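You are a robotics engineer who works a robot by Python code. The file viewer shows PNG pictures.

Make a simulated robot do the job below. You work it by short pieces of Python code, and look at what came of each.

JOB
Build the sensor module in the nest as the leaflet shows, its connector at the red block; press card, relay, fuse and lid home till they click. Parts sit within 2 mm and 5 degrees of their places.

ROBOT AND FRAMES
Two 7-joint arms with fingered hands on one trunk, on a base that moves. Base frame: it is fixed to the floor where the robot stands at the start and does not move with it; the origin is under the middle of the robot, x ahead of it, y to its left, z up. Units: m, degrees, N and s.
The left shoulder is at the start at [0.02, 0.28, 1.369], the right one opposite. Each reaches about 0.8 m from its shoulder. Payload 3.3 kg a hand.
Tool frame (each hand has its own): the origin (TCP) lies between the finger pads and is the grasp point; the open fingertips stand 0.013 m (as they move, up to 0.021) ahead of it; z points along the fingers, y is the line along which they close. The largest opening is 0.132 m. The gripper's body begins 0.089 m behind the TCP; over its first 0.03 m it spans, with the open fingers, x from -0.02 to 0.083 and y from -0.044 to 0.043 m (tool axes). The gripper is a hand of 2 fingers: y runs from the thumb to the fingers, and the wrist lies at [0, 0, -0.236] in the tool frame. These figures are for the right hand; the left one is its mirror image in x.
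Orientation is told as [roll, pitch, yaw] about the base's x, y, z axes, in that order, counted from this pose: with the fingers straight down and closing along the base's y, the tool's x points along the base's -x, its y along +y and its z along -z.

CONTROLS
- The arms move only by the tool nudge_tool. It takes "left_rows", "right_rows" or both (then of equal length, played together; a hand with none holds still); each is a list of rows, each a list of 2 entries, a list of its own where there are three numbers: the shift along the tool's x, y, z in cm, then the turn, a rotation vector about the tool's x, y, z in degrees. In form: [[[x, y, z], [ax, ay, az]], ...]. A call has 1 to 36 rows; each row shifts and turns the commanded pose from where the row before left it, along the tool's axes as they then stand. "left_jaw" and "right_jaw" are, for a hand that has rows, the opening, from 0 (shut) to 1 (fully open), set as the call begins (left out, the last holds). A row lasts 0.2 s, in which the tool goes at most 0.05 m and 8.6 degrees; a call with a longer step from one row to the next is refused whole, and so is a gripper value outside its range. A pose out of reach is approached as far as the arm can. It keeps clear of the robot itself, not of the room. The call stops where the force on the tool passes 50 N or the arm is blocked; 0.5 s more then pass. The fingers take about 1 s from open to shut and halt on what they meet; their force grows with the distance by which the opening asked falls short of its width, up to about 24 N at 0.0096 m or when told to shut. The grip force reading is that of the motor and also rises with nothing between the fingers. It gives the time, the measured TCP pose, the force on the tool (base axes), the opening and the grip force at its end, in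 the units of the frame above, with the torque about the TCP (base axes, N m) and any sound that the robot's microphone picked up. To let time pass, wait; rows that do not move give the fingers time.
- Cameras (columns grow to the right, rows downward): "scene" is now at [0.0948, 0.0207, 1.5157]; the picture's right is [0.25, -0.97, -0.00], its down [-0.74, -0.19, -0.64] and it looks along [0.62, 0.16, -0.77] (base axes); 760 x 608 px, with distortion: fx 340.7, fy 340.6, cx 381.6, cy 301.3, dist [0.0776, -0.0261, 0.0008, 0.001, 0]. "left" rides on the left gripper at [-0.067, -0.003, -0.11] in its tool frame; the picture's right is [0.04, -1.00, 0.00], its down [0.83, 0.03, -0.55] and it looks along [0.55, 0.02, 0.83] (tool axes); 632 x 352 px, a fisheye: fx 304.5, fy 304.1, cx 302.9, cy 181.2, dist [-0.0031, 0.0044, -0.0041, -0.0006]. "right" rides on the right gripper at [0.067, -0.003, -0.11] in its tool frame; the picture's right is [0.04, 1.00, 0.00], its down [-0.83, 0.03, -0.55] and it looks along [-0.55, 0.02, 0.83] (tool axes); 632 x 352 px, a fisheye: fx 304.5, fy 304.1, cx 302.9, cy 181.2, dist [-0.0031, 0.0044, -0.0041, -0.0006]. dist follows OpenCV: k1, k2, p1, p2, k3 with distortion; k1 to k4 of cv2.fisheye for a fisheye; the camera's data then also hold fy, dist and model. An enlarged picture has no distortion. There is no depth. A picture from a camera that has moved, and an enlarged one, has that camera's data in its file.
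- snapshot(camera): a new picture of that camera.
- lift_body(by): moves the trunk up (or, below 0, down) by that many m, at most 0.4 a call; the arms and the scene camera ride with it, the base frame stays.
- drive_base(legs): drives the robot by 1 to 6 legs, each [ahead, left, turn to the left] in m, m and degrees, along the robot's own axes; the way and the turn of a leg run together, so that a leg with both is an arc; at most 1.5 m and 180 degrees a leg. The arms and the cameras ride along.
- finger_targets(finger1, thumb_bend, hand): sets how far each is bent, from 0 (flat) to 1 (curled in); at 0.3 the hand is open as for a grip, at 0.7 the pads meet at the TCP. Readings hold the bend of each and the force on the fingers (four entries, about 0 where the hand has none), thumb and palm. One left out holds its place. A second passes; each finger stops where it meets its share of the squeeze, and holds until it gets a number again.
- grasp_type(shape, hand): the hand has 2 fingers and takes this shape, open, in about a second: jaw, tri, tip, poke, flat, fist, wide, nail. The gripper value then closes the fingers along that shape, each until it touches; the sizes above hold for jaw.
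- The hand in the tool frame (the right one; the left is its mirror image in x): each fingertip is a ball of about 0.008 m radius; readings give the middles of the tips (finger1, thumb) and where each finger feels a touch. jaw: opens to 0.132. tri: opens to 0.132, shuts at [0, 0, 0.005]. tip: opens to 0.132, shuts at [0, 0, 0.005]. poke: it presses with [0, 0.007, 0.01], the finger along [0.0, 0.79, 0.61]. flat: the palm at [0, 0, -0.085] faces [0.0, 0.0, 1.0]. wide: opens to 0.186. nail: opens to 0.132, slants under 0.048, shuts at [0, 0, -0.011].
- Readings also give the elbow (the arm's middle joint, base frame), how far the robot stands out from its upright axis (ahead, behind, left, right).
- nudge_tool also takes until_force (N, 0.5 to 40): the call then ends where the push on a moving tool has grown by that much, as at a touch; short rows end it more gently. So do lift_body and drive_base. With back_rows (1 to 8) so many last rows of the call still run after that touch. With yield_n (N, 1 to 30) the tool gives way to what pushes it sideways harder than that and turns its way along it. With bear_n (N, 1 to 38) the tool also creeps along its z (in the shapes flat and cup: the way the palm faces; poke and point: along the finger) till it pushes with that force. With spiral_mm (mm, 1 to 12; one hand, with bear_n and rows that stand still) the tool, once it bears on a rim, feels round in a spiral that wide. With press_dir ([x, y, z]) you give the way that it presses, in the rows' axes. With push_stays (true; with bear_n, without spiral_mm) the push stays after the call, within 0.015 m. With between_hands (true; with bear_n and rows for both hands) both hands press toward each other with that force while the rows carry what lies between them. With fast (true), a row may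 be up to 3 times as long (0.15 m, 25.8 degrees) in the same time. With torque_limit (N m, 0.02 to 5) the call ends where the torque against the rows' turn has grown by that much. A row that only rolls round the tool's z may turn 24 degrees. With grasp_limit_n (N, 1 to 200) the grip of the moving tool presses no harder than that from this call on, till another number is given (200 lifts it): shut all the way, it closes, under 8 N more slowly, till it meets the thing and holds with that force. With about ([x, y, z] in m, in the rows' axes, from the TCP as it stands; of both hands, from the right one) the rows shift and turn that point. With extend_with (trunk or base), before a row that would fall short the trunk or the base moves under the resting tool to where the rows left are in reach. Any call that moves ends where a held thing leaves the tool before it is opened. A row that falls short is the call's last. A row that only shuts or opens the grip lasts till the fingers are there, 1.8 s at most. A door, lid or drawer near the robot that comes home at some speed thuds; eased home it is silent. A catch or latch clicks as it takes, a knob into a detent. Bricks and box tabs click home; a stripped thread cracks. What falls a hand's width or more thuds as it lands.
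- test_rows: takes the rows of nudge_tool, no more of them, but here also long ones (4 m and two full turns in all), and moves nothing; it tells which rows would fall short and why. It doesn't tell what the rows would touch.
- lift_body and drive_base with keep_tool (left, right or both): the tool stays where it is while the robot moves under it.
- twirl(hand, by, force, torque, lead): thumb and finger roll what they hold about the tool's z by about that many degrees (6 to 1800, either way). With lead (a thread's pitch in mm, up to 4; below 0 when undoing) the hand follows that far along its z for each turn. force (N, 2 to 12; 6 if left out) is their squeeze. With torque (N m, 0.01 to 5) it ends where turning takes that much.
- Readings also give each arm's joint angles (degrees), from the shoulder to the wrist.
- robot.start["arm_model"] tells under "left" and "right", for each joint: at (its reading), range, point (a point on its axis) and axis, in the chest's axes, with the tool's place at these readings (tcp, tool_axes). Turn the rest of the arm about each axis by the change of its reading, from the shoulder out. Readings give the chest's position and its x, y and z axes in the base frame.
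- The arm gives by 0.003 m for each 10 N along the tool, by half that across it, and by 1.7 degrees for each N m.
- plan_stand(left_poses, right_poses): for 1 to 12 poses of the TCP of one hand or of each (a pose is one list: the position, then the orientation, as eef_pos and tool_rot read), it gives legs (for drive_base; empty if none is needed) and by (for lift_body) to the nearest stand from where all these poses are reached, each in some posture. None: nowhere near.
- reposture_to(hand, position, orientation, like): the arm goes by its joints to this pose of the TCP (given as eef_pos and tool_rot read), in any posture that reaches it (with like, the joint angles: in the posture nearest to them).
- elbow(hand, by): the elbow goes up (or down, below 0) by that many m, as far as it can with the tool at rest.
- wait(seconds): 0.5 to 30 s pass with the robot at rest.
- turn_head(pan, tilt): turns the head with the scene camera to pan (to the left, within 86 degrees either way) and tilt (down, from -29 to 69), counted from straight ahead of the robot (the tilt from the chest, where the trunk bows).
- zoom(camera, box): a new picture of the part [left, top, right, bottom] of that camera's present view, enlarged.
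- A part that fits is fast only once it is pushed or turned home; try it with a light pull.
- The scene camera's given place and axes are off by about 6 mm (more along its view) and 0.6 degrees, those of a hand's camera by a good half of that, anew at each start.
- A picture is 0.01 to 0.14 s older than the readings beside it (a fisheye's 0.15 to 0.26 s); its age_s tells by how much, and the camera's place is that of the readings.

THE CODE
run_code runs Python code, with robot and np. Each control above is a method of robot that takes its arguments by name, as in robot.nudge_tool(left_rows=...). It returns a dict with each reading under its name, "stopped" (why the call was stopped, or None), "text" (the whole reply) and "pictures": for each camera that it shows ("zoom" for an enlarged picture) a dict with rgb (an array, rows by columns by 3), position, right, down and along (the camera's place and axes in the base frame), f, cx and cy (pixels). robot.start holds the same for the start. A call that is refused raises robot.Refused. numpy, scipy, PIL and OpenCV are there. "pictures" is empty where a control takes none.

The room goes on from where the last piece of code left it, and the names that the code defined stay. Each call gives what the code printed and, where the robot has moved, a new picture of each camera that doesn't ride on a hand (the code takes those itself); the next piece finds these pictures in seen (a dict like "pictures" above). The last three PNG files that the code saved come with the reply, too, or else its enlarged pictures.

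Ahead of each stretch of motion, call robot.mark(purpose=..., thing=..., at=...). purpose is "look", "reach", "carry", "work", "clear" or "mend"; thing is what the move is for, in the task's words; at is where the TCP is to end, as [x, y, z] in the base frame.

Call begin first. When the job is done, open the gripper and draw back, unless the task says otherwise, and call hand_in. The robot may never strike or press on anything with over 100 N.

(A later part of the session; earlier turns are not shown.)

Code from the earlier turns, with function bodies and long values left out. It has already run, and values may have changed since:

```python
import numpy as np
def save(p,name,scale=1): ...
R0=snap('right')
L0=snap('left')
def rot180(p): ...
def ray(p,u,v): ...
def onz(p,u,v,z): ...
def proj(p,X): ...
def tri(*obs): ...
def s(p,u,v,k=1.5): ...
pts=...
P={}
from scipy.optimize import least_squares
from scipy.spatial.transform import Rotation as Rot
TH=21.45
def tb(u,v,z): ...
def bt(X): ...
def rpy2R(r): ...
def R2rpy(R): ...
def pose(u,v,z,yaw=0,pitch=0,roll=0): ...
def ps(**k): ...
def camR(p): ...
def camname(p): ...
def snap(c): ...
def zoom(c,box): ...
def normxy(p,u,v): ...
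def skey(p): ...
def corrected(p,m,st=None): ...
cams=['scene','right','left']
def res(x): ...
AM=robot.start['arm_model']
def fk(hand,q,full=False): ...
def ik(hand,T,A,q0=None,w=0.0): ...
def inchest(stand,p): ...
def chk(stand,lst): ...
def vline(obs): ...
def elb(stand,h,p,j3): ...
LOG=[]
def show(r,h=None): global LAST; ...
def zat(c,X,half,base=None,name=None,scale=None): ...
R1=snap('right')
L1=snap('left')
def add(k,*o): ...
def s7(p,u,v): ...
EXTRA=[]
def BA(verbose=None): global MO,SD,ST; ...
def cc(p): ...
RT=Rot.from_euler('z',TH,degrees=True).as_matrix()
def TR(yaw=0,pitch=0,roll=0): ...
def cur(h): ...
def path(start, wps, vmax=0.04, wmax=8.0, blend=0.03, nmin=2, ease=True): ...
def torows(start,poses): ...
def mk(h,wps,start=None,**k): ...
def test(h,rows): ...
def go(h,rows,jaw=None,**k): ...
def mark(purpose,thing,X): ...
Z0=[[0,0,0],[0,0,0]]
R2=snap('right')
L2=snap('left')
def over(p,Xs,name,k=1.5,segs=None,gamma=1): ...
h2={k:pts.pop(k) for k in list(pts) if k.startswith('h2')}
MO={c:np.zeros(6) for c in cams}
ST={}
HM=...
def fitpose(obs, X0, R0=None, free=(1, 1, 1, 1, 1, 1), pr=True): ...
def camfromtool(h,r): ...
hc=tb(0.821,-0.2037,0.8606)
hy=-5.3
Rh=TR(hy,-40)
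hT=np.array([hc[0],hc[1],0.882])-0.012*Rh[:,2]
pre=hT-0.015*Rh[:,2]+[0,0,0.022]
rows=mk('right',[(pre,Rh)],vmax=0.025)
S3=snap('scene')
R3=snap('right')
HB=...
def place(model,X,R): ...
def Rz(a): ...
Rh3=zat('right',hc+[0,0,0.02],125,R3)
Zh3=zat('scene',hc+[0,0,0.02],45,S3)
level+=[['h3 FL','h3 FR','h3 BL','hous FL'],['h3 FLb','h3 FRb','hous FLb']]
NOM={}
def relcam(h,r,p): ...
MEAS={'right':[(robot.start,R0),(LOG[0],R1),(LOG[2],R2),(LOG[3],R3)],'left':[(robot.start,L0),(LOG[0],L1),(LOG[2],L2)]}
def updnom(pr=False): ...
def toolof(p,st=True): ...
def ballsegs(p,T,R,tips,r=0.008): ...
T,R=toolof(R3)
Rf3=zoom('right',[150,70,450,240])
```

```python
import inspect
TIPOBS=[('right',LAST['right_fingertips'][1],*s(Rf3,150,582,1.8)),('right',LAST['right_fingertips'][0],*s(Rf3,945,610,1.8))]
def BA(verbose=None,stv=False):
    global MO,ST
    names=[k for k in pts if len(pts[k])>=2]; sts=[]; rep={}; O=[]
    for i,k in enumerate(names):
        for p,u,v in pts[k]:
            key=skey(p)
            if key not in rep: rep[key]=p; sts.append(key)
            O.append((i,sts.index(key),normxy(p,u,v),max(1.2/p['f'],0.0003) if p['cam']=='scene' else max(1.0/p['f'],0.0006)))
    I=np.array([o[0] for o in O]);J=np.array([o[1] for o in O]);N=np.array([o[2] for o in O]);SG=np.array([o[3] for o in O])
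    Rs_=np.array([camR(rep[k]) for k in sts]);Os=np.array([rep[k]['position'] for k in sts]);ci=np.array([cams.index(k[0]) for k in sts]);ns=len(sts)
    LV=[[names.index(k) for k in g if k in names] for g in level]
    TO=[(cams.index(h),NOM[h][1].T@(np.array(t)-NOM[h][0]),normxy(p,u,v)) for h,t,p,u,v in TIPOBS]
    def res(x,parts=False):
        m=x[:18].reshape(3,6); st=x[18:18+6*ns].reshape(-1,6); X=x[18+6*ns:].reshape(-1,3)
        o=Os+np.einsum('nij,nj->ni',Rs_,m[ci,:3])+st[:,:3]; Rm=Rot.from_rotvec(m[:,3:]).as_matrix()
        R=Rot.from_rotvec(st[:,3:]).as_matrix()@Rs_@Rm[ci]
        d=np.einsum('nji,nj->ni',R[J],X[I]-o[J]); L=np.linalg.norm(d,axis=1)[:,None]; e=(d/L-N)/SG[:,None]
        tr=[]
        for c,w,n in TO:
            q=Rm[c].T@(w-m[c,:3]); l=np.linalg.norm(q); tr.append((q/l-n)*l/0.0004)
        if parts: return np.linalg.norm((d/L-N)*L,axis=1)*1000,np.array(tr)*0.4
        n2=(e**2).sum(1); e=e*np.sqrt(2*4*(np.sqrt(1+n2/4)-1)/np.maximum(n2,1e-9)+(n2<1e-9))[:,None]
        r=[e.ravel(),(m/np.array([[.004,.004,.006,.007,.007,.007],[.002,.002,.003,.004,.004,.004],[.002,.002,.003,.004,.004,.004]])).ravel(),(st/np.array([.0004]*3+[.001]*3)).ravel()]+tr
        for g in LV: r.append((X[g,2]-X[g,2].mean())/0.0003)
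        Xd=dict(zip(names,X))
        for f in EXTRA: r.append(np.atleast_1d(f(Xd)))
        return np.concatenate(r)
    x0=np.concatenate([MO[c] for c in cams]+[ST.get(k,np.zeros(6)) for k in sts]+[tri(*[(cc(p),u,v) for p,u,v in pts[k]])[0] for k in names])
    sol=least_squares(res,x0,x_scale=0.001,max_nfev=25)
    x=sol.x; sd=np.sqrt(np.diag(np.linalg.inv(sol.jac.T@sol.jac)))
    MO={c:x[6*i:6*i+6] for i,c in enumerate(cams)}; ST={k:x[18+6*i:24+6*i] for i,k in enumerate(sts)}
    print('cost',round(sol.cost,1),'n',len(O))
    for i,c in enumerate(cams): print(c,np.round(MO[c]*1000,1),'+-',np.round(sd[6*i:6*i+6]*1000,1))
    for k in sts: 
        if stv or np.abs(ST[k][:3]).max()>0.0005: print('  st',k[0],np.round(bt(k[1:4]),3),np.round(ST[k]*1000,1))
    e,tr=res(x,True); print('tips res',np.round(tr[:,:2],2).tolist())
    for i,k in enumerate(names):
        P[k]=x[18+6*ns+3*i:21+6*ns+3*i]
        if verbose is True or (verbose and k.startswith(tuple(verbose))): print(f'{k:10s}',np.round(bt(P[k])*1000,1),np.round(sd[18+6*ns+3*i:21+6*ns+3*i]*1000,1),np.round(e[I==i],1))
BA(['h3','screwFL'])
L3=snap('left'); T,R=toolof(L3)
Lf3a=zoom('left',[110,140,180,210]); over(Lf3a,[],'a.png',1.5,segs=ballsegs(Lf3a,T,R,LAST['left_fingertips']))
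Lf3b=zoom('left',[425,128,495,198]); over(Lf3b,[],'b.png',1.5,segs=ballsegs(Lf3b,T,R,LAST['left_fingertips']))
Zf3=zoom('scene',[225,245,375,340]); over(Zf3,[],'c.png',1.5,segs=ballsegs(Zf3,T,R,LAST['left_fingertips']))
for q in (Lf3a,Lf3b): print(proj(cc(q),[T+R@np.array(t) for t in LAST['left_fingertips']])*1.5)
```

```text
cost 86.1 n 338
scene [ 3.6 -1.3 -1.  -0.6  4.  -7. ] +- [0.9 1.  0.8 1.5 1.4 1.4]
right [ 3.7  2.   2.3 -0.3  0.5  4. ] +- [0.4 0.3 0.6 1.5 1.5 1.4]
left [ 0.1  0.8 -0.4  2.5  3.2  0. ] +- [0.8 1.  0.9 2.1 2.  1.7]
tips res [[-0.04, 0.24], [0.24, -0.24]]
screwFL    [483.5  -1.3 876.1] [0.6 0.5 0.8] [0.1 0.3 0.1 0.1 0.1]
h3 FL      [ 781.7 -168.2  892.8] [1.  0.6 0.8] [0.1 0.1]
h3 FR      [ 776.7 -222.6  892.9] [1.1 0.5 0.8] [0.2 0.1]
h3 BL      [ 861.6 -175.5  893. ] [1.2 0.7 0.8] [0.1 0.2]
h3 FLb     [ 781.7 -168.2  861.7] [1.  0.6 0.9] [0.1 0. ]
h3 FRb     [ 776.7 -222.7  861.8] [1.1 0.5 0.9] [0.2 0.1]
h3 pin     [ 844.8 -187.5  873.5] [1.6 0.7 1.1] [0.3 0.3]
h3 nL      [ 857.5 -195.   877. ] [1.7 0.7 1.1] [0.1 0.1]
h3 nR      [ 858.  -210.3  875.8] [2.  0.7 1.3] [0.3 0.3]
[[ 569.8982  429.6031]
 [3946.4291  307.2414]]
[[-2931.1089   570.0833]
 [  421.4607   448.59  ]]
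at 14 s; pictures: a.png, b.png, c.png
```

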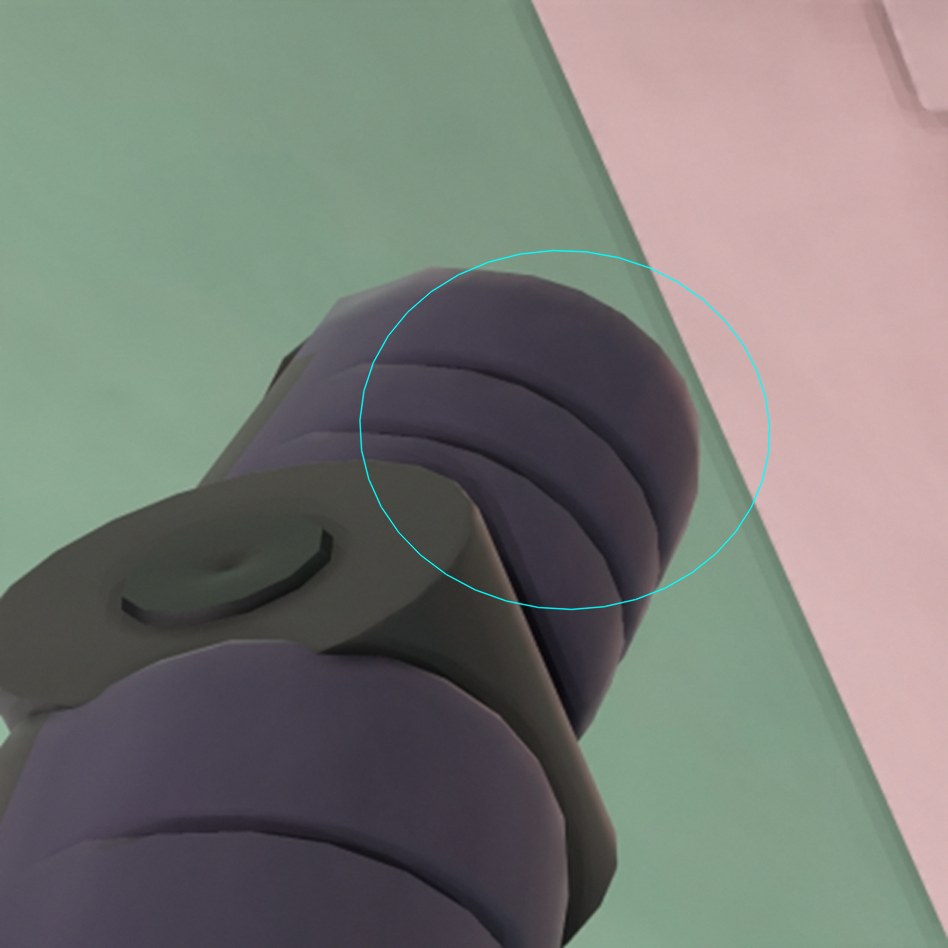

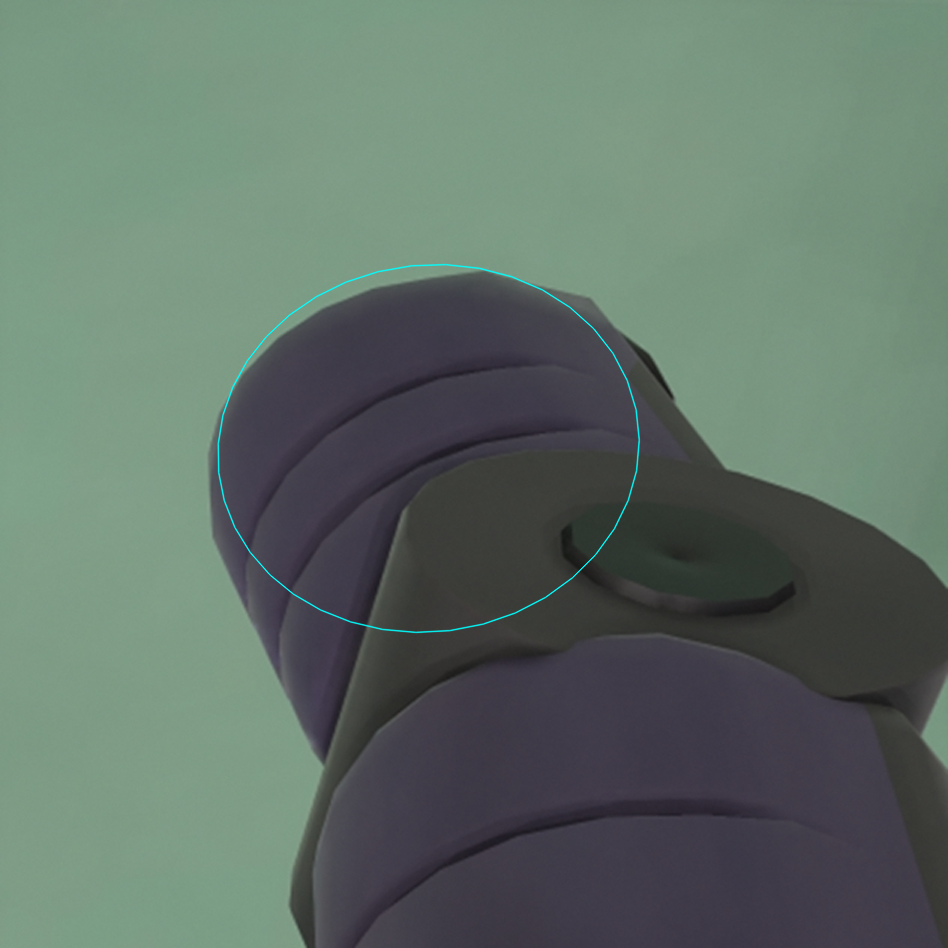

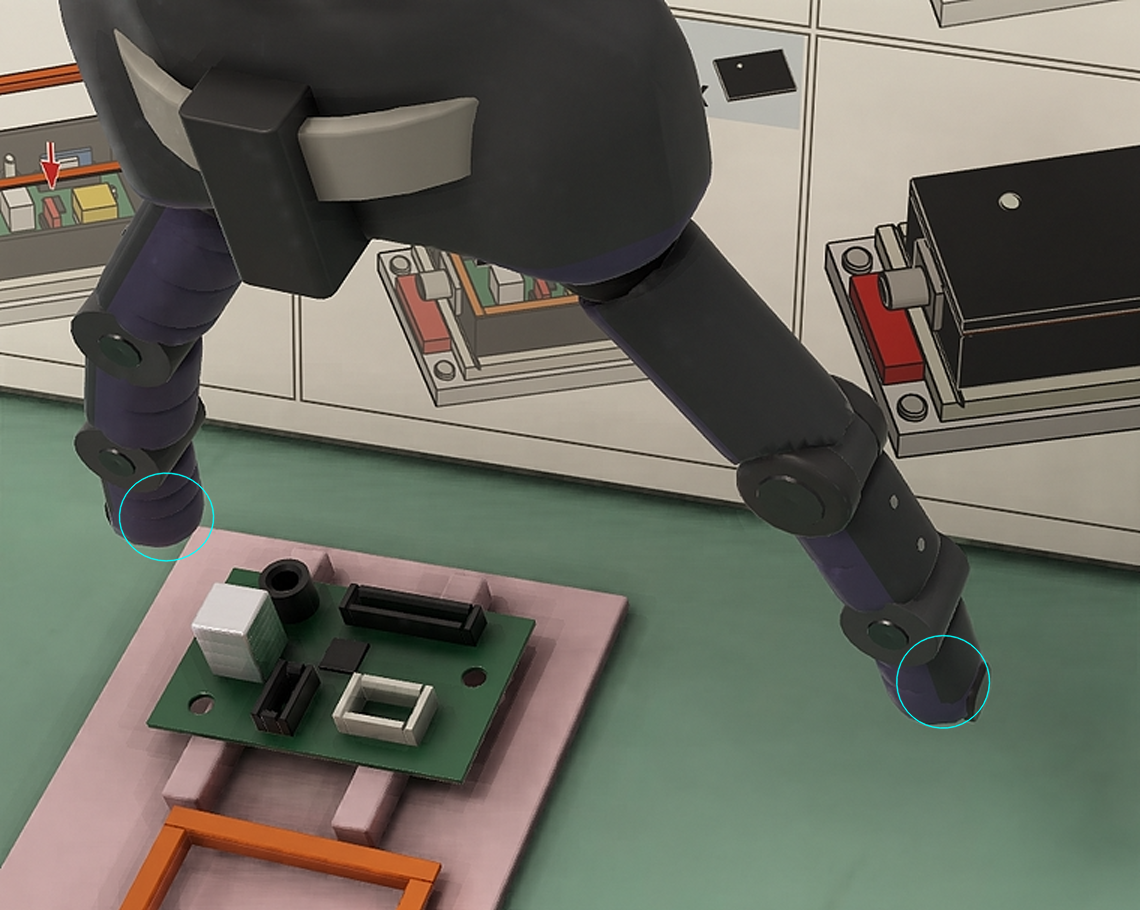

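```python
TIPOBS=[('right',LAST['right_fingertips'][1],*s(Rf3,143,583,1.8)),('right',LAST['right_fingertips'][0],*s(Rf3,945,609,1.8)),
 ('left',LAST['left_fingertips'][0],*s(Lf3a,533,438)),('left',LAST['left_fingertips'][1],*s(Lf3b,388,456))]
BA(['h3','screwFL'])
hc,Rhh=fitpose([(HM[k],*o) for k in HM if 'h3 '+k in pts for o in pts['h3 '+k]],tb(0.82,-0.2,0.86))
hy=Rot.from_matrix(RT.T@Rhh).as_euler('xyz',degrees=True)[2]
HP_={}
def hand(h):
    p=snap(h); MEAS[h].append((LAST,p)); HP_[h]=p; return toolof(p)
Rh=TR(hy,-40); hT=hc+[0,0,0.0215]-0.005*Rh[:,2]
st=toolof(R3); mark('reach','housing',hT)
rows=mk('right',[(hT,Rh)],start=st,vmax=0.015); print(rows)
r=go('right',rows,jaw=0.56)
T,R=hand('right'); print('tool',bt(T),R2rpy(R)-[0,0,TH],'aim',bt(hT))
Rh4=zoom('right',[150,70,450,290]); over(Rh4,[],'a.png',1.5,segs=place(HB,hc,Rhh)+ballsegs(Rh4,T,R,LAST['right_fingertips']))
```

```text
cost 88.9 n 338
scene [ 3.9 -0.9  0.1 -0.1  4.2 -7.3] +- [0.9 0.9 0.7 1.5 1.3 1.3]
right [ 4.   1.9  2.9 -0.6 -0.2  3.9] +- [0.4 0.3 0.5 1.4 1.4 1.3]
left [ 1.4  0.5 -0.1  2.9  2.5 -0.5] +- [0.5 0.4 0.5 1.9 1.9 1.5]
tips res [[0.27, 0.08], [0.26, -0.1], [0.2, -0.06], [0.29, 0.06]]
screwFL    [483.8  -1.9 875.9] [0.5 0.4 0.7] [0.1 0.3 0.1 0.1 0.2]
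h3 FL      [ 782.1 -168.1  892.7] [0.9 0.6 0.7] [0.1 0.1]
h3 FR      [ 777.1 -222.4  892.8] [1.1 0.5 0.8] [0.2 0.1]
h3 BL      [ 862.  -175.4  892.8] [1.2 0.6 0.7] [0.1 0.2]
h3 FLb     [ 782.2 -168.1  861.6] [0.9 0.6 0.8] [0.1 0. ]
h3 FRb     [ 777.1 -222.5  861.7] [1.1 0.5 0.9] [0.2 0.1]
h3 pin     [ 845.3 -187.4  873.3] [1.6 0.7 1.1] [0.3 0.3]
h3 nL      [ 858.  -194.9  876.8] [1.7 0.7 1.1] [0.1 0.1]
h3 nR      [ 858.6 -210.2  875.5] [2.  0.6 1.3] [0.3 0.3]
pose tab [ 820.5 -199.2  860.9] rpy [-0.17  0.11 -5.33] res [0.24 0.1  0.09 0.35 0.56 0.26 0.24 0.17 0.35 0.28]
[[[0.1733, 0.0236, 0.423], [-0.012, -0.011, -0.001]], [[0.3796, 0.0516, 0.9264], [-0.025, -0.024, -0.002]], [[0.3818, 0.0514, 0.9305], [-0.025, -0.024, -0.002]], [[0.3804, 0.0508, 0.9261], [-0.025, -0.024, -0.002]], [[0.1739, 0.023, 0.4228], [-0.012, -0.011, -0.001]]]
t 15.5 stopped: None
  right tab [ 0.8185 -0.1992  0.8864] rot [  0.1  -40.2   -5.45] F [0.6, 0.3, 0.6] M [0.01, 0.01, -0.02] w 0.0725 gf 0.0
    q [85.6, 11.2, -85.2, 57.9, -57.9, -35.2, 36.5] elbow [ 0.4755 -0.3284  1.1341] tips [[0.0005, 0.0442, 0.0051], [-0.0006, -0.0451, 0.0049]]
   ["right joints allow a turn about the tool's z of: [280.0, -250.0]", 'stops so far: 1']
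   chest [ 0.1895 -0.0067  1.1643]
tool [ 0.8189 -0.198   0.8867] [  0.134  -40.1544  -5.4345] aim [ 0.8173 -0.1989  0.8863]
at 15 s; pictures: scene, a.png
```

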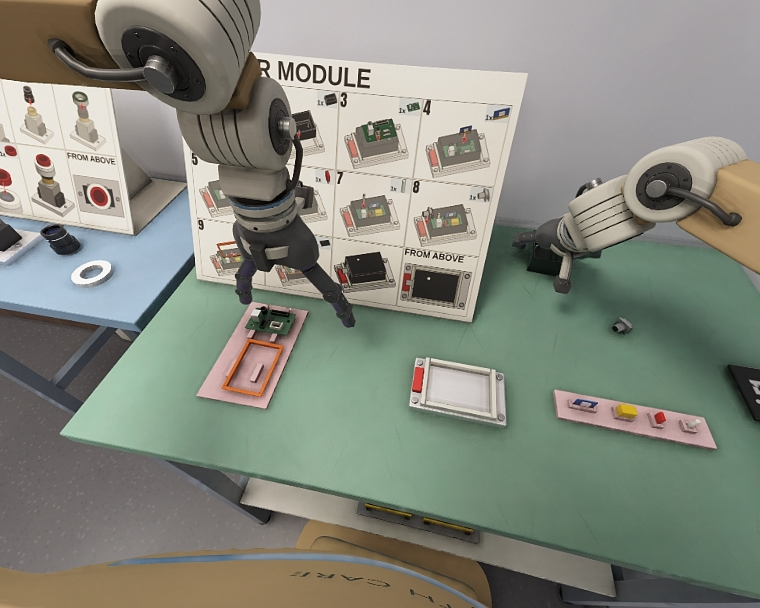

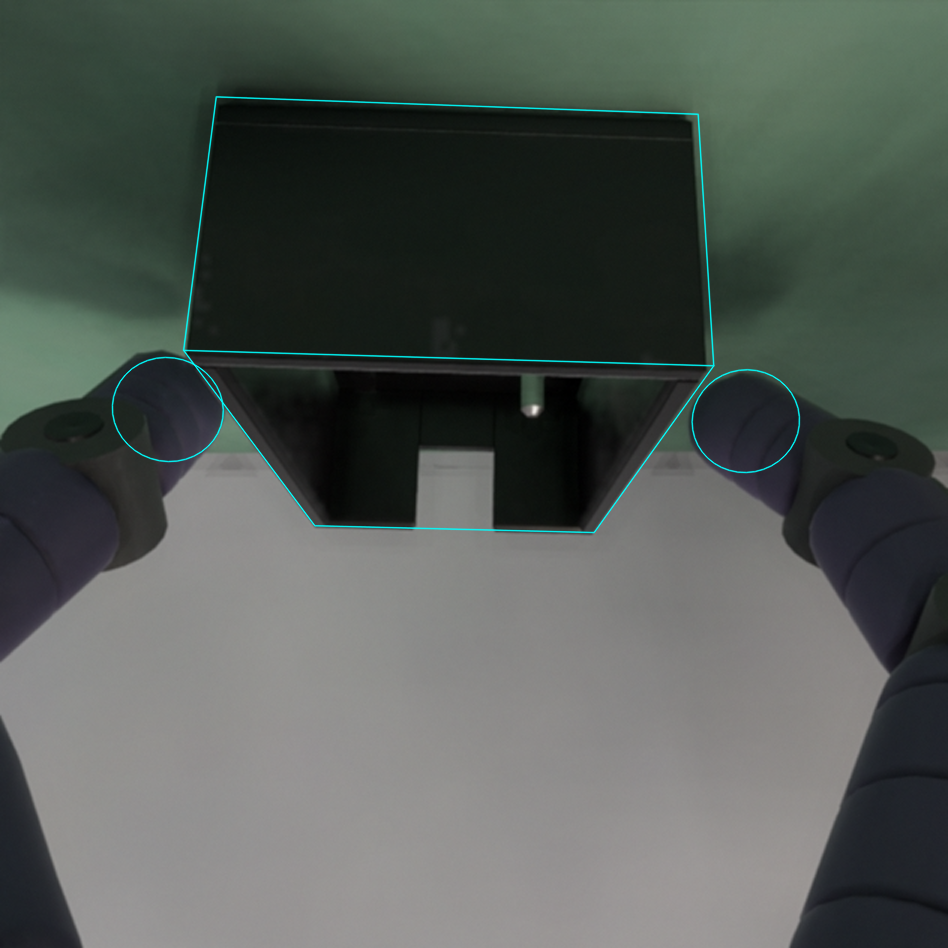

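```python
r=go('right',[Z0],jaw=0.0,grasp_limit_n=14)
T,R=hand('right'); print('tool',bt(T),R2rpy(R)-[0,0,TH])
Rh5=zoom('right',[150,70,450,290]); over(Rh5,[],'a.png',1.5,segs=place(HB,hc,Rhh))
def chestpose(r=None):
    r=r or LAST; A=np.array(r['chest axes']).T; U,_,Vt=np.linalg.svd(A); return np.array(r['chest position']),U@Vt
def sim(h,poses,j3=None,every=1):
    c,A=chestpose(); q=np.array(LAST[h+'_joint angles']); lo,hi=np.array(AM[h]['range']).T
    for i,(p,R_) in enumerate(poses):
        T_,A_=A.T@(p-c),A.T@R_; q0=q.copy()
        def f(q):
            t,a=fk(h,q); return np.concatenate([(t-T_)*1000,Rot.from_matrix(a@A_.T).as_rotvec()*200,(q-q0)*0.01 if j3 is None else [(q[2]-j3)*0.02]])
        so=least_squares(f,np.clip(q0,lo+.5,hi-.5),bounds=(lo,hi),max_nfev=40); q=so.x
        if i%every==0 or i==len(poses)-1: print(i,np.round(bt(p),3),np.round(q),'err',round(np.linalg.norm(so.fun[:6]),1),'elbow',np.round(bt(c+A@fk(h,q,True)[2][3]),3))
nc=np.mean([P[k] for k in('wallFL','wallFR','wallBL','wallBR')],0); d=bt(P['screwFL']+P['screwBL']-P['screwFR']-P['screwBR']); ny=np.degrees(np.arctan2(d[1],d[0])); print('nest',bt(nc),ny)
print([np.round(bt(P[k])*1000,1) for k in('nfloorBL','nfloorBR')])
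Rn_=TR(ny,-40)
wps=[(T+[0,0,0.045]+RT@[-0.01,0,0],R),(tb(0.63,-0.16,0.945),TR(50,-40)),(np.array([nc[0],nc[1],0.925]),Rn_)]
sim('right',path((T,R),wps,blend=[0.03,0.06]),every=2)
```

```text
t 16.8 stopped: None
  right tab [ 0.8184 -0.1995  0.8868] rot [  0.1  -40.2   -5.45] F [0.2, 0.6, -1.1] M [-0.03, -0.01, 0.01] w 0.0499 gf 13.3
    q [85.6, 11.3, -85.1, 58.1, -57.9, -35.3, 36.6] elbow [ 0.4784 -0.332   1.1367] tips [[-0.0001, 0.033, 0.004], [-0.0003, -0.033, 0.0054]]
   ["right joints allow a turn about the tool's z of: [280.0, -250.0]", 'stops so far: 1']
   chest [ 0.1895 -0.0067  1.1643]
tool [ 0.8187 -0.1982  0.8871] [  0.1642 -40.2023  -5.4395]
nest [ 0.5133 -0.0576  0.8815] 90.36798148033418
[array([540.3, -16.4, 875. ]), array([542.5, -99. , 871.1])]
0 [ 0.818 -0.198  0.891] [ 86.  10. -85.  56. -58. -34.  35.] err 0.0 elbow [ 0.477 -0.327  1.136]
2 [ 0.807 -0.197  0.921] [ 89.  12. -83.  61. -64. -36.  40.] err 0.0 elbow [ 0.477 -0.335  1.151]
4 [ 0.772 -0.19   0.935] [ 89.  21. -80.  79. -67. -33.  38.] err 0.0 elbow [ 0.465 -0.382  1.153]
6 [ 0.726 -0.181  0.938] [ 87.  30. -79.  95. -66. -28.  31.] err 0.0 elbow [ 0.446 -0.425  1.148]
8 [ 0.681 -0.171  0.941] [ 86.  38. -77. 105. -64. -20.  22.] err 0.0 elbow [ 0.426 -0.457  1.145]
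10 [ 0.638 -0.155  0.942] [ 85.  42. -76. 111. -62. -12.  12.] err 0.0 elbow [ 0.412 -0.475  1.142]
12 [ 0.593 -0.128  0.939] [ 84.  42. -76. 115. -61.  -5.   3.] err 0.0 elbow [ 0.411 -0.476  1.139]
14 [ 0.552 -0.092  0.932] [ 83.  39. -77. 116. -60.   0.  -5.] err 0.0 elbow [ 0.422 -0.462  1.134]
16 [ 0.523 -0.066  0.927] [ 83.  35. -78. 115. -60.   4. -10.] err 0.0 elbow [ 0.433 -0.445  1.131]
18 [ 0.513 -0.058  0.925] [ 83.  33. -78. 115. -60.   5. -12.] err 0.0 elbow [ 0.437 -0.438  1.13 ]
at 17 s; pictures: scene, a.png
```

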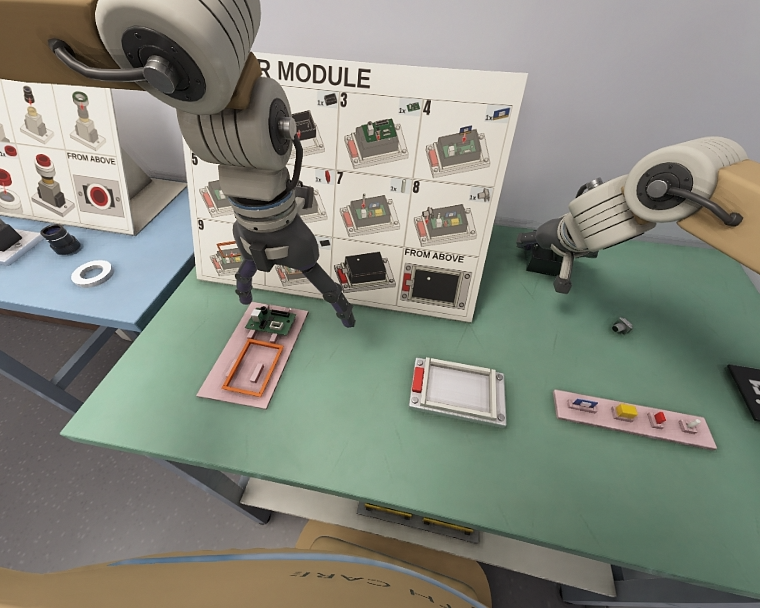

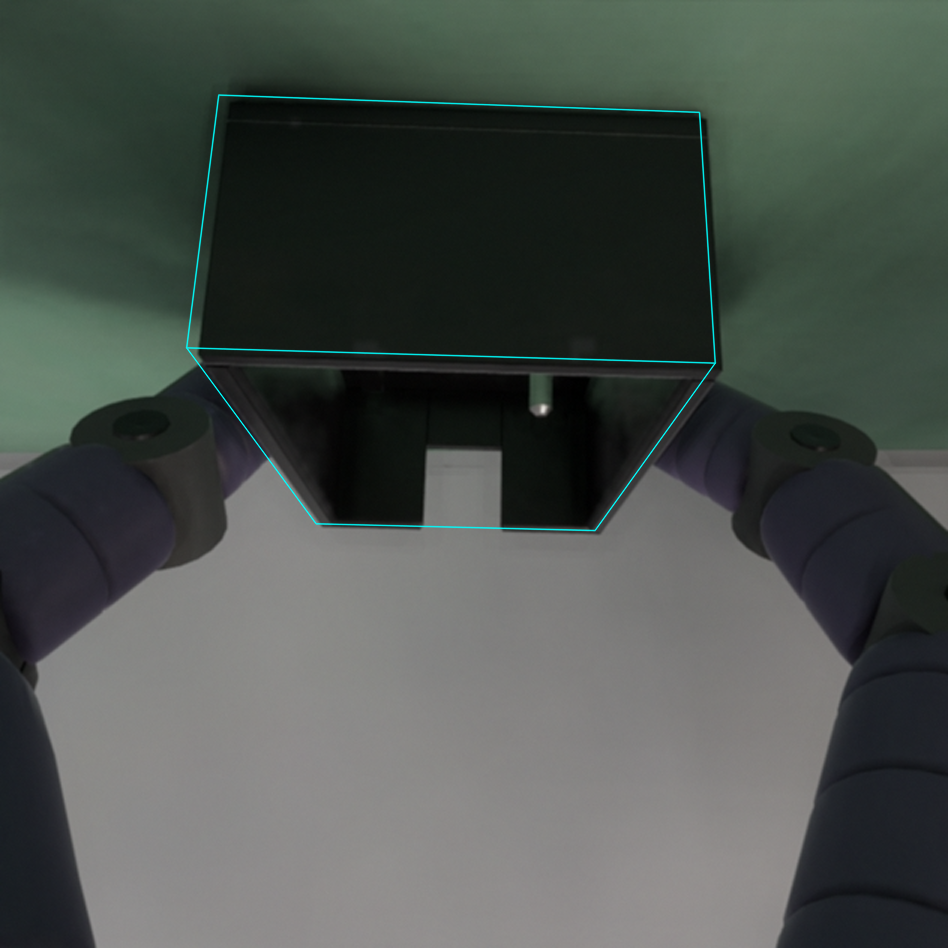

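```python
tgt=np.array([nc[0],nc[1],0.917])+RT@[0,-0.0018,0]
mark('carry','housing',tgt-[0,0,0.019])
wps=[(T+[0,0,0.045]+RT@[-0.01,0,0],R),(tb(0.63,-0.16,0.945),TR(50,-40)),(tgt+[0,0,0.012]+RT@[0.008,-0.008,0],TR(ny-3,-40)),(tgt,Rn_)]
rows=mk('right',wps,start=(T,R),blend=[0.03,0.06,0.02]); test('right',rows)
r=go('right',rows)
T,R=hand('right'); print('tool',bt(T),R2rpy(R)-[0,0,TH],'aim',bt(tgt))
S4=snap('scene')
Rh6=zoom('right',[150,40,450,290]); over(Rh6,[P[k] for k in P if k.startswith(('screw','wall'))],'a.png',1.7)
Zn4=zat('scene',nc+[0,0,0.012],60,S4); over(Zn4,[P[k] for k in P if k.startswith(('screw','wall'))],'b.png')
```

```text
test 19 rows: every row is in reach
right fingertips at the last pose, as now bent (base frame): [[0.467, 0.12, 0.912], [0.529, 0.144, 0.913]]
t 21.0 stopped: None
  right tab [ 0.5133 -0.0616  0.9165] rot [ -0.1  -39.9   90.45] F [1.8, 0.3, -0.1] M [0.01, 0.02, 0.02] w 0.0493 gf 14.1
    q [81.4, 34.2, -76.9, 116.0, -61.3, 4.0, -12.7] elbow [ 0.4323 -0.4399  1.1213] tips [[-0.0001, 0.033, 0.004], [-0.0002, -0.0323, 0.0036]]
   ["right joints allow a turn about the tool's z of: [190.0, -160.0]", 'stops so far: 1']
   chest [ 0.1883 -0.006   1.1629]
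tool [ 0.513  -0.0598  0.9173] [ -0.0184 -39.8652  90.4633] aim [ 0.5133 -0.0594  0.917 ]
at 21 s; pictures: scene, a.png, b.png
```

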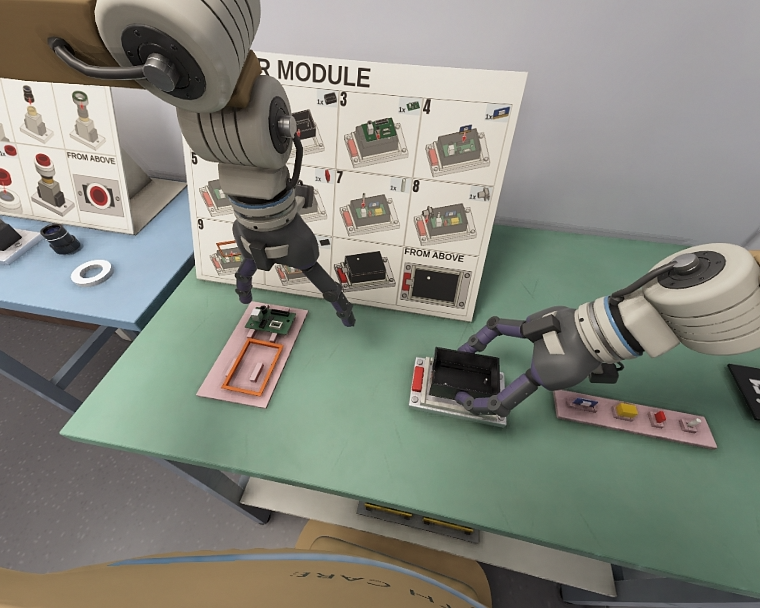

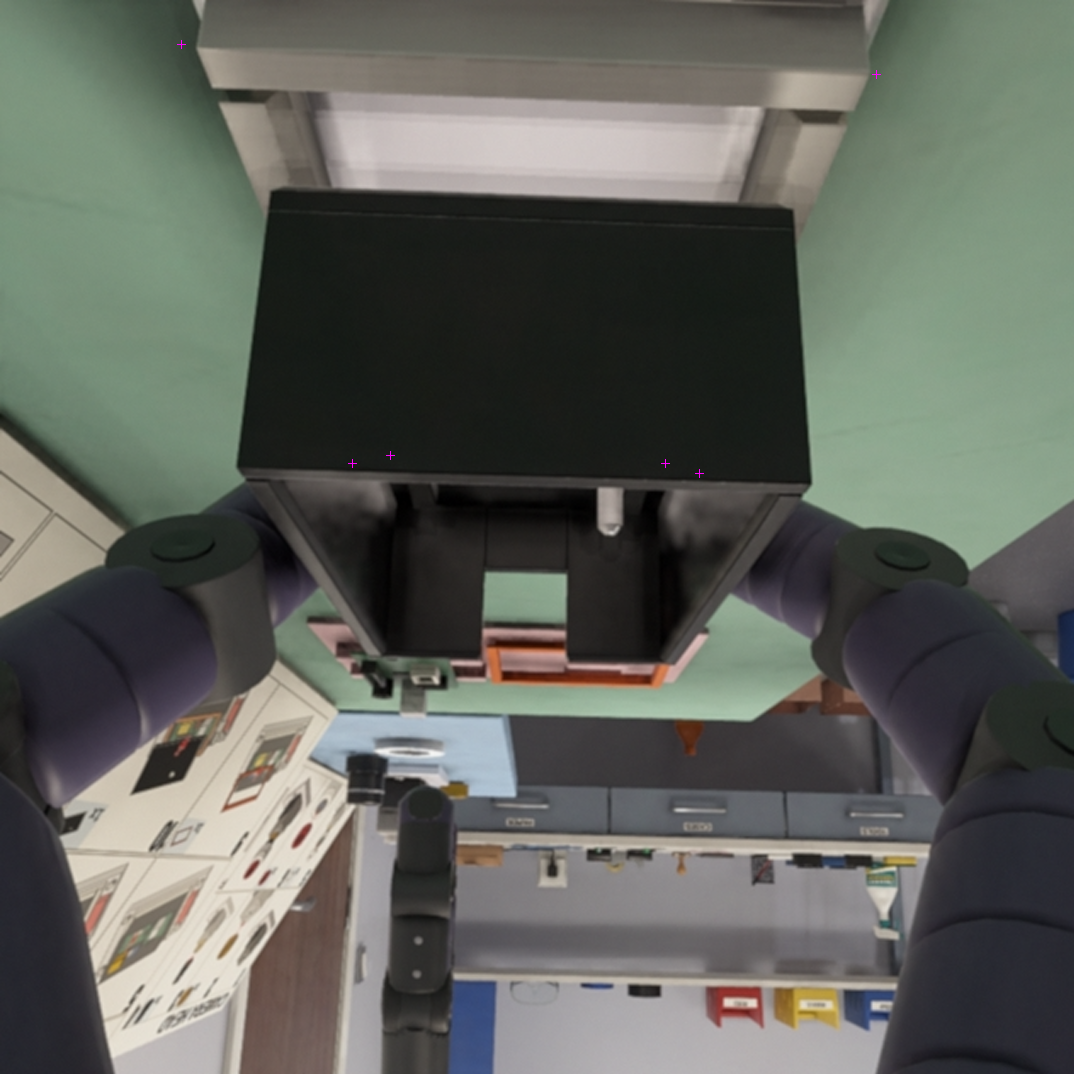

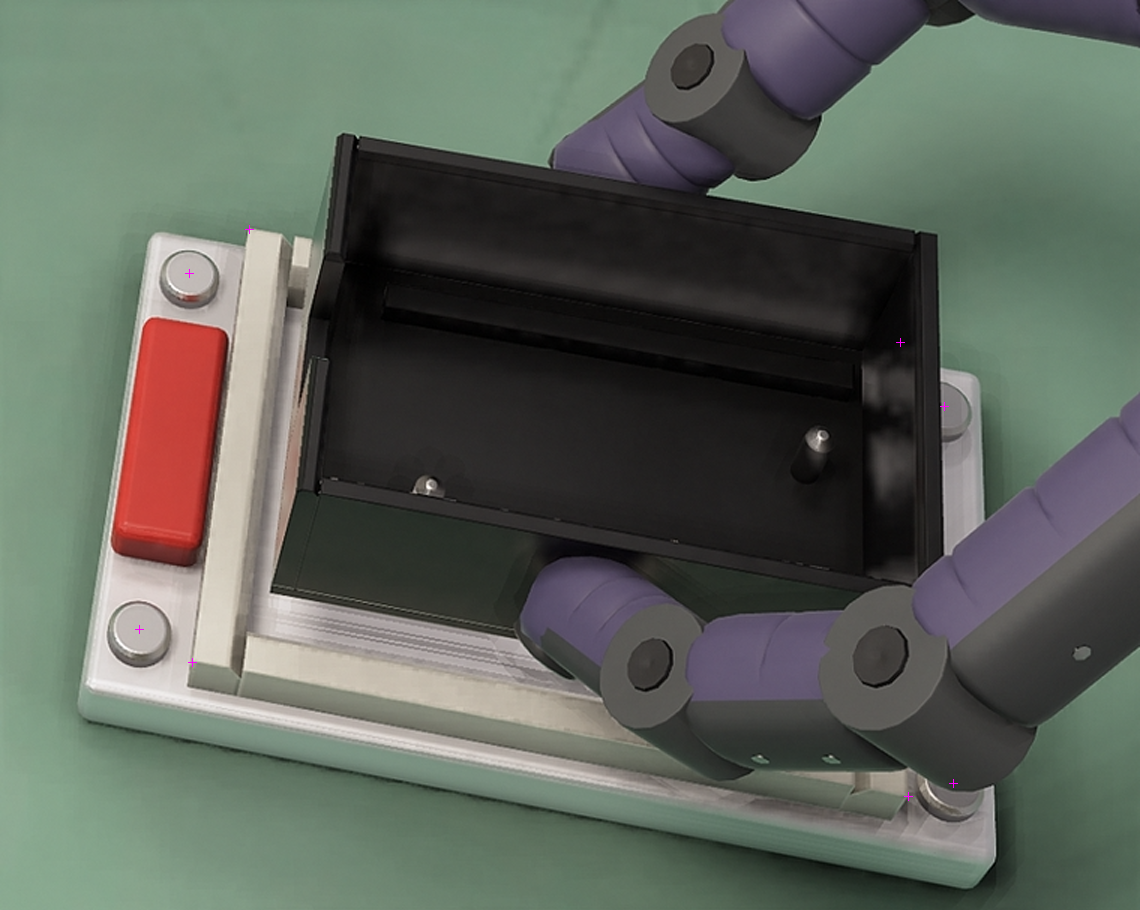

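```python
add('wallBR',s7(Rh6,197,48)); add('wallFR',s7(Rh6,871,68),s(Zn4,909,797)); add('wallBL',s(Zn4,249,229)); add('wallFL',s(Zn4,193,662)); add('screwBL',s(Zn4,189,274)); add('screwFL',s(Zn4,139,629))
# housing, names as on the table: F = closed end (now right), B = notch end (now left), L = now front, R = now back
add('h4 FR',s7(Rh6,238,466),s(Zn4,937,235)); add('h4 BR',s7(Rh6,383,656),s(Zn4,338,133)); add('h4 BL',s7(Rh6,668,664),s(Zn4,297,489)); add('h4 pin',s7(Rh6,610,535),s(Zn4,430,485))
add('gas BR',s7(Rh6,497,680)); pts['gas BR'].pop()
BA(['h4','screw','wall'],True)
HM['BLb']=(40.6,27.5,0); HM['pin']=(23.7,14.2,12)
o1=[(HM['FR'],*s7(Rh6,238,466)),(HM['FL'],*s7(Rh6,811,483)),(HM['FRb'],*s7(Rh6,271,191)),(HM['FLb'],*s7(Rh6,793,208)),(HM['BR'],*s7(Rh6,383,656)),(HM['BL'],*s7(Rh6,668,664))]
o2=[(HM['FR'],*s(Zn4,937,235)),(HM['BR'],*s(Zn4,338,133)),(HM['BL'],*s(Zn4,297,489)),(HM['BLb'],*s(Zn4,271,593))]
for o in (o1,o2,o1+o2): X,Rx=fitpose(o,nc+[0,0,0.01],Rz(90))
nc=np.mean([P[k] for k in('wallFL','wallFR','wallBL','wallBR')],0); print(bt(nc),bt(np.mean([P[k] for k in('screwFL','screwFR','screwBL','screwBR')],0)))
```

```text
cost 109.6 n 353
scene [ 3.4 -1.2  0.1 -0.9  4.7 -7.5] +- [0.8 0.8 0.6 1.4 1.3 1.2]
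right [ 4.1  2.1  2.6  0.3 -0.4  3.6] +- [0.3 0.3 0.4 1.3 1.4 1.2]
left [ 1.4  0.4  0.   2.1  2.3 -0.6] +- [0.5 0.4 0.5 1.8 1.9 1.5]
  st scene [ 0.096 -0.015  1.516] [ 0.2  0.2 -0.1 -0.2  0.2 -0.2]
  st right [ 0.219 -0.274  1.208] [-0.2 -0.3 -0.  -0.6  0.1 -0.2]
  st scene [0.273 0.01  1.516] [ 0.1 -0.3 -0.1 -0.4 -0.3  0. ]
  st right [ 0.47  -0.198  1.208] [ 0.3  0.2 -0.4  0.5 -0.1 -0.6]
  st scene [0.283 0.009 1.312] [-0.2 -0.2  0.3  0.2  0.2  0. ]
  st left [0.467 0.029 1.266] [ 0.  -0.1 -0.1 -0.4 -0.  -0.1]
  st left [0.612 0.168 1.265] [ 0.1  0.2 -0.2  0.3 -0.4  0.1]
  st left [0.612 0.168 1.06 ] [-0.4  0.5  0.3  0.6  0.6 -0.2]
  st scene [0.282 0.009 1.31 ] [ 0.   0.1 -0.1 -0.1  0.1  0.2]
  st right [ 0.517 -0.182  0.959] [ 0.2 -0.3  0.5  0.2 -0.1  0. ]
  st scene [0.283 0.009 1.311] [ 0.   0.1  0.   0.4 -0.2  0.1]
  st right [ 0.684 -0.191  0.965] [-0.  -0.1 -0.  -0.2  0.2  0.1]
tips res [[0.36, 0.02], [0.07, -0.14], [0.21, -0.1], [0.42, 0.04]]
screwFL    [483.6  -1.6 875.7] [0.4 0.4 0.6] [0.1 0.3 0.1 0.1 0.2 0.1]
screwBL    [541.4  -1.1 875.9] [0.4 0.4 0.6] [0.3 0.2 0.1 0.1 0.1 0.1]
screwFR    [ 484.2 -113.5  875.8] [0.4 0.3 0.6] [0.2 1.2 0.1 0.1 0.1]
wallBL     [547.6  -8.8 881.5] [0.4 0.4 0.5] [0.2 0.4 0.  0.3 0.1 0.1]
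wallFL     [477.8  -9.3 881.2] [0.4 0.4 0.5] [0.3 0.1 0.1 0.1 0.2 0.1]
screwBR    [ 542.2 -113.   875.8] [0.4 0.4 0.6] [0.1 0.2 0.  0. ]
wallBR     [ 547.9 -105.3  881.5] [0.4 0.4 0.5] [0.1 0.5 0.1 0.2 0.6]
wallFR     [ 478.8 -106.   881. ] [0.3 0.3 0.5] [0.3 0.1 0.3 0.1 0.3 0.1]
h4 FR      [539.8 -99.2 924.4] [0.4 0.4 0.5] [0.1 0.1]
h4 BR      [538.5 -17.6 924.2] [0.5 0.5 0.6] [1.3 0.6]
h4 BL      [485.4 -17.9 923. ] [0.4 0.4 0.6] [0.8 0.4]
h4 pin     [498.4 -36.5 905.9] [0.4 0.4 0.5] [0.3 0.2]
pose tab [512.5 -57.6 892. ] rpy [-0.24  0.33 90.71] res [0.06 0.2  0.24 0.27 1.38 1.39]
pose tab [512.1 -58.6 892.9] rpy [-0.05  0.36 90.04] res [0.14 0.24 0.07 0.15]
pose tab [512.6 -58.4 892.5] rpy [-0.41  0.29 90.38] res [0.22 0.45 0.2  0.29 1.79 1.23 0.68 0.16 0.25 0.17]
[ 0.513  -0.0574  0.8813] [ 0.5128 -0.0573  0.8758]
at 21 s; pictures: none, as the robot has not moved
```

```python
def lin(R,steps):
    # steps: table-frame shifts in mm -> rows
    return [[[round(float(x),4) for x in R.T@RT@np.array(d,float)/10],[0,0,0]] for d in steps]
steps=[(0.2,0.4,-2.5),(0.3,0.6,-4),(0,0,-4),(0,0,-3),(0,0,-2),(0,0,-1.5),(0,0,-1.2),(0,0,-1),(0,0,-1),(0,0,-1)]
r=go('right',lin(R,steps),until_force=4)
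T,R=hand('right'); print('tool',bt(T),R2rpy(R)-[0,0,TH])
S5=snap('scene'); Zn5=zat('scene',nc+[0,0,0.012],60,S5); over(Zn5,[],'b.png',segs=place(HB,np.array([nc[0],nc[1],0.8725]),Rz(ny)))
Rh7=zoom('right',[150,40,450,290]); over(Rh7,[],'a.png',1.5)
```

```text
t 22.9 stopped: stopped in row 7 (right hand): the force on the tool changed by as much as was asked; the commanded pose now lies on the row's line, as far along as the tool got
  right tab [ 0.5129 -0.0613  0.9022] rot [  0.   -39.9   90.35] F [-0.7, 1.2, 1.1] M [-0.01, 0.02, -0.03] w 0.0493 gf 13.5
    q [79.4, 34.0, -77.9, 114.9, -60.2, 2.5, -14.9] elbow [ 0.4334 -0.4437  1.1127] tips [[-0.0001, 0.033, 0.004], [-0.0002, -0.0323, 0.0036]]
   ["right joints allow a turn about the tool's z of: [190.0, -160.0]", 'stops so far: 1', "stopped in row 7 (right hand): the force on the tool changed by as much as was asked; the commanded pose now lies on the row's line, as far along as the tool got"]
   chest [ 0.1881 -0.0057  1.1629]
tool [ 0.5136 -0.0598  0.9011] [ -0.0378 -39.8591  90.469 ]
at 23 s; pictures: scene, b.png, a.png
```

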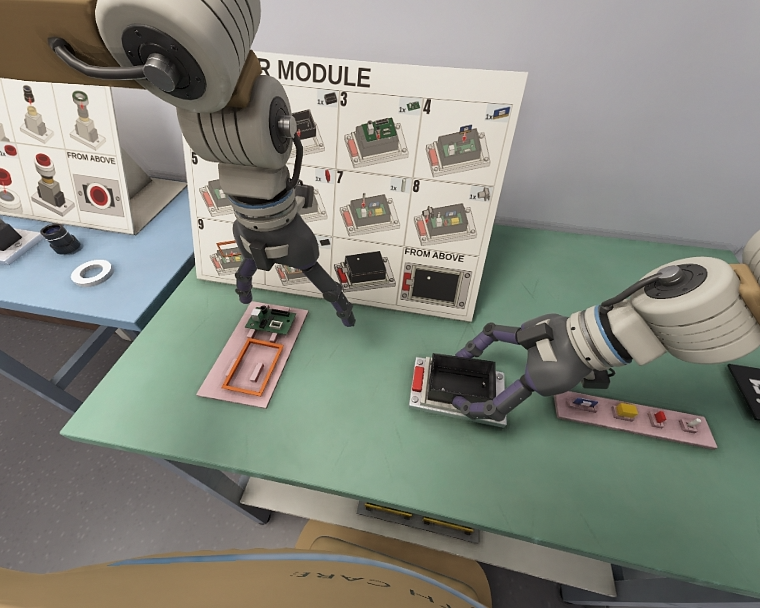

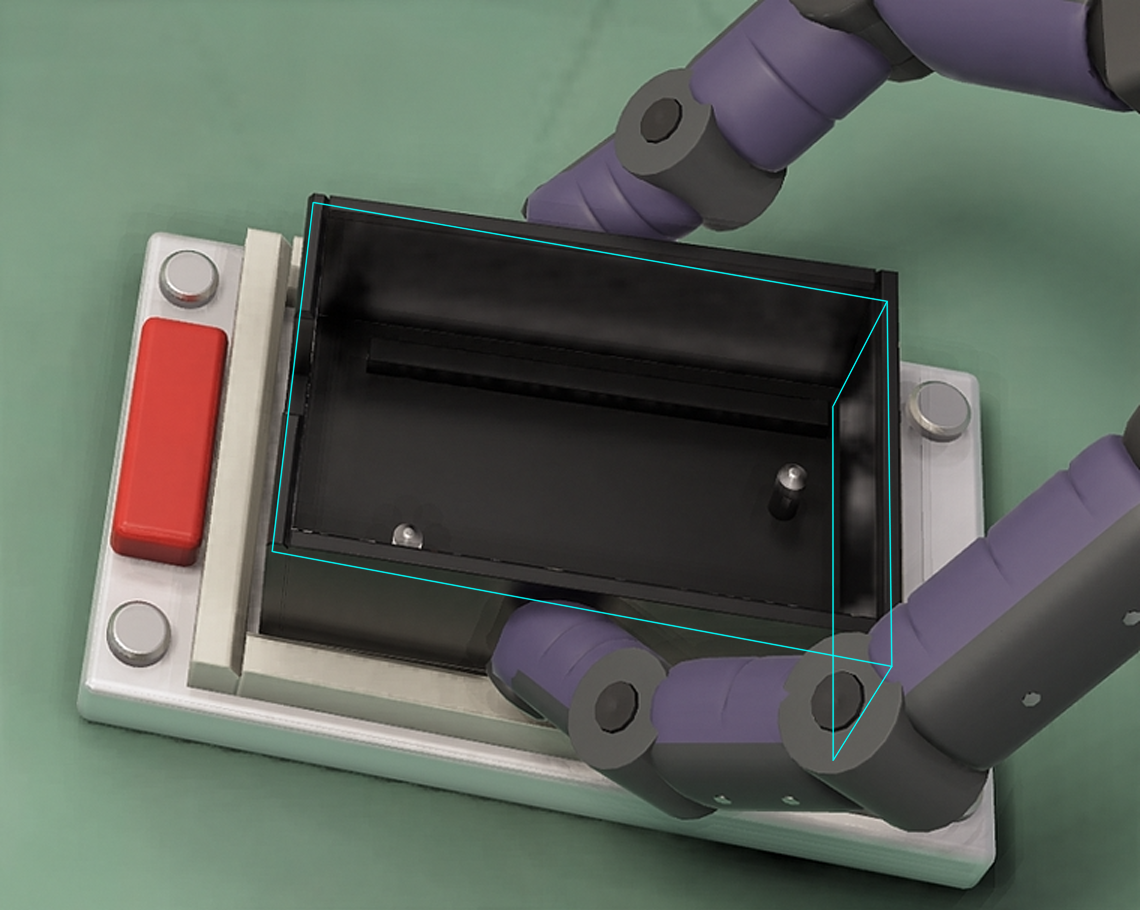

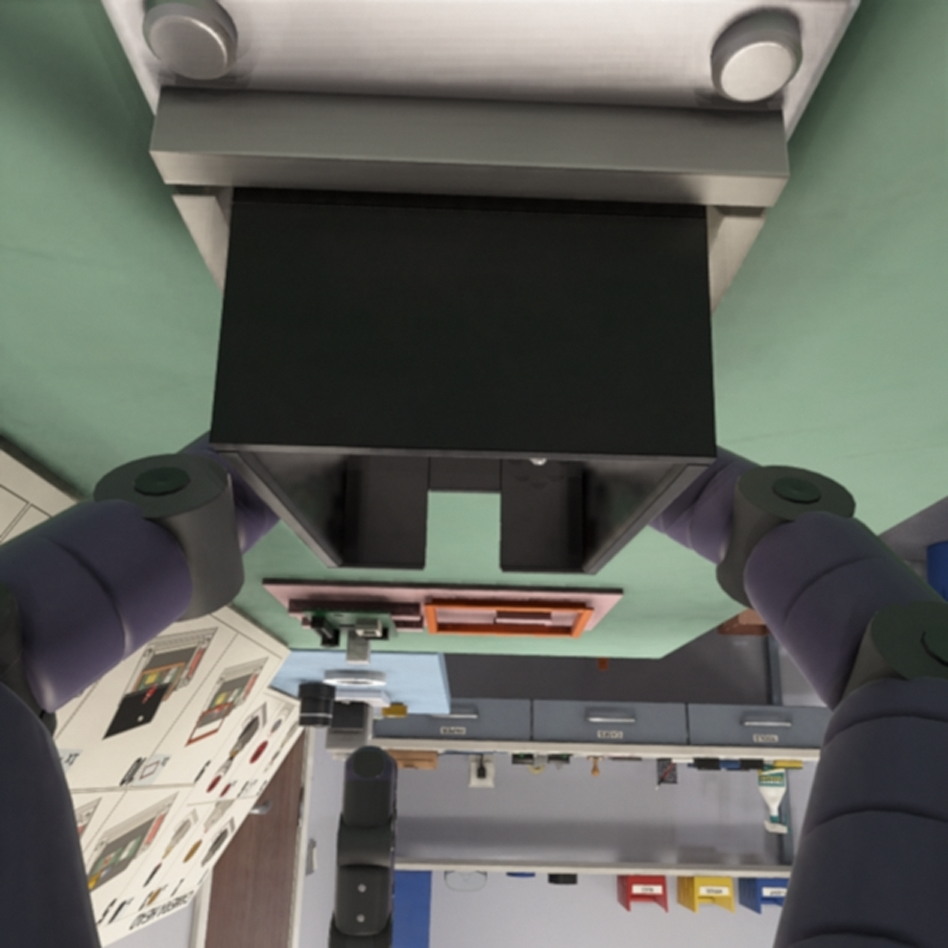

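```python
o1=[(HM['FR'],*s(Rh7,210,443)),(HM['FL'],*s(Rh7,716,458)),(HM['BR'],*s(Rh7,334,566)),(HM['BL'],*s(Rh7,592,573))]
o2=[(HM['FR'],*s(Zn5,898,272)),(HM['BR'],*s(Zn5,310,193)),(HM['BL'],*s(Zn5,271,550))]
X,Rx=fitpose(o1+o2,nc+[0,0,0.0],Rz(90))
print([np.round(bt(X+Rx@np.array(m)/1000)*1000,1) for m in((-40.6,27.5,0),(-40.6,-27.5,0),(40.6,27.5,0),(40.6,-27.5,0))])
r=go('right',lin(R,[(0,0.8,-0.2),(0,0.7,-0.5),(0,0,-1),(0,0,-1),(0,0,-0.8),(0,0,-0.6),(0,0,-0.5)]),until_force=5)
T,R=hand('right'); print('tool',bt(T),R2rpy(R)-[0,0,TH])
S5=snap('scene'); Zn5=zat('scene',nc+[0,0,0.012],60,S5); over(Zn5,[],'b.png',segs=place(HB,np.array([nc[0],nc[1],0.8725]),Rz(ny)))
Rh7=zoom('right',[150,40,450,290]); over(Rh7,[],'a.png',1.5)
```

```text
pose tab [513.4 -59.4 876.1] rpy [-0.57  4.55 90.22] res [0.49 0.09 1.1  0.41 0.57 0.85 0.27]
[array([ 486.1, -100. ,  879.1]), array([541. , -99.7, 879.6]), array([485.7, -19.1, 872.6]), array([540.7, -18.8, 873.2])]
t 24.5 stopped: None
  right tab [ 0.5115 -0.0591  0.8976] rot [ -0.1  -40.    90.35] F [1.9, -1.0, 4.2] M [0.0, 0.04, 0.0] w 0.0494 gf 14.0
    q [78.9, 33.9, -78.0, 115.0, -59.9, 1.9, -15.2] elbow [ 0.4298 -0.4437  1.1087] tips [[-0.0001, 0.033, 0.004], [-0.0002, -0.0328, 0.0041]]
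   ["right joints allow a turn about the tool's z of: [190.0, -160.0]", 'stops so far: 1']
   chest [ 0.1882 -0.0061  1.163 ]
tool [ 0.5122 -0.0584  0.8989] [ -0.1405 -39.891   90.421 ]
at 25 s; pictures: scene, b.png, a.png
```

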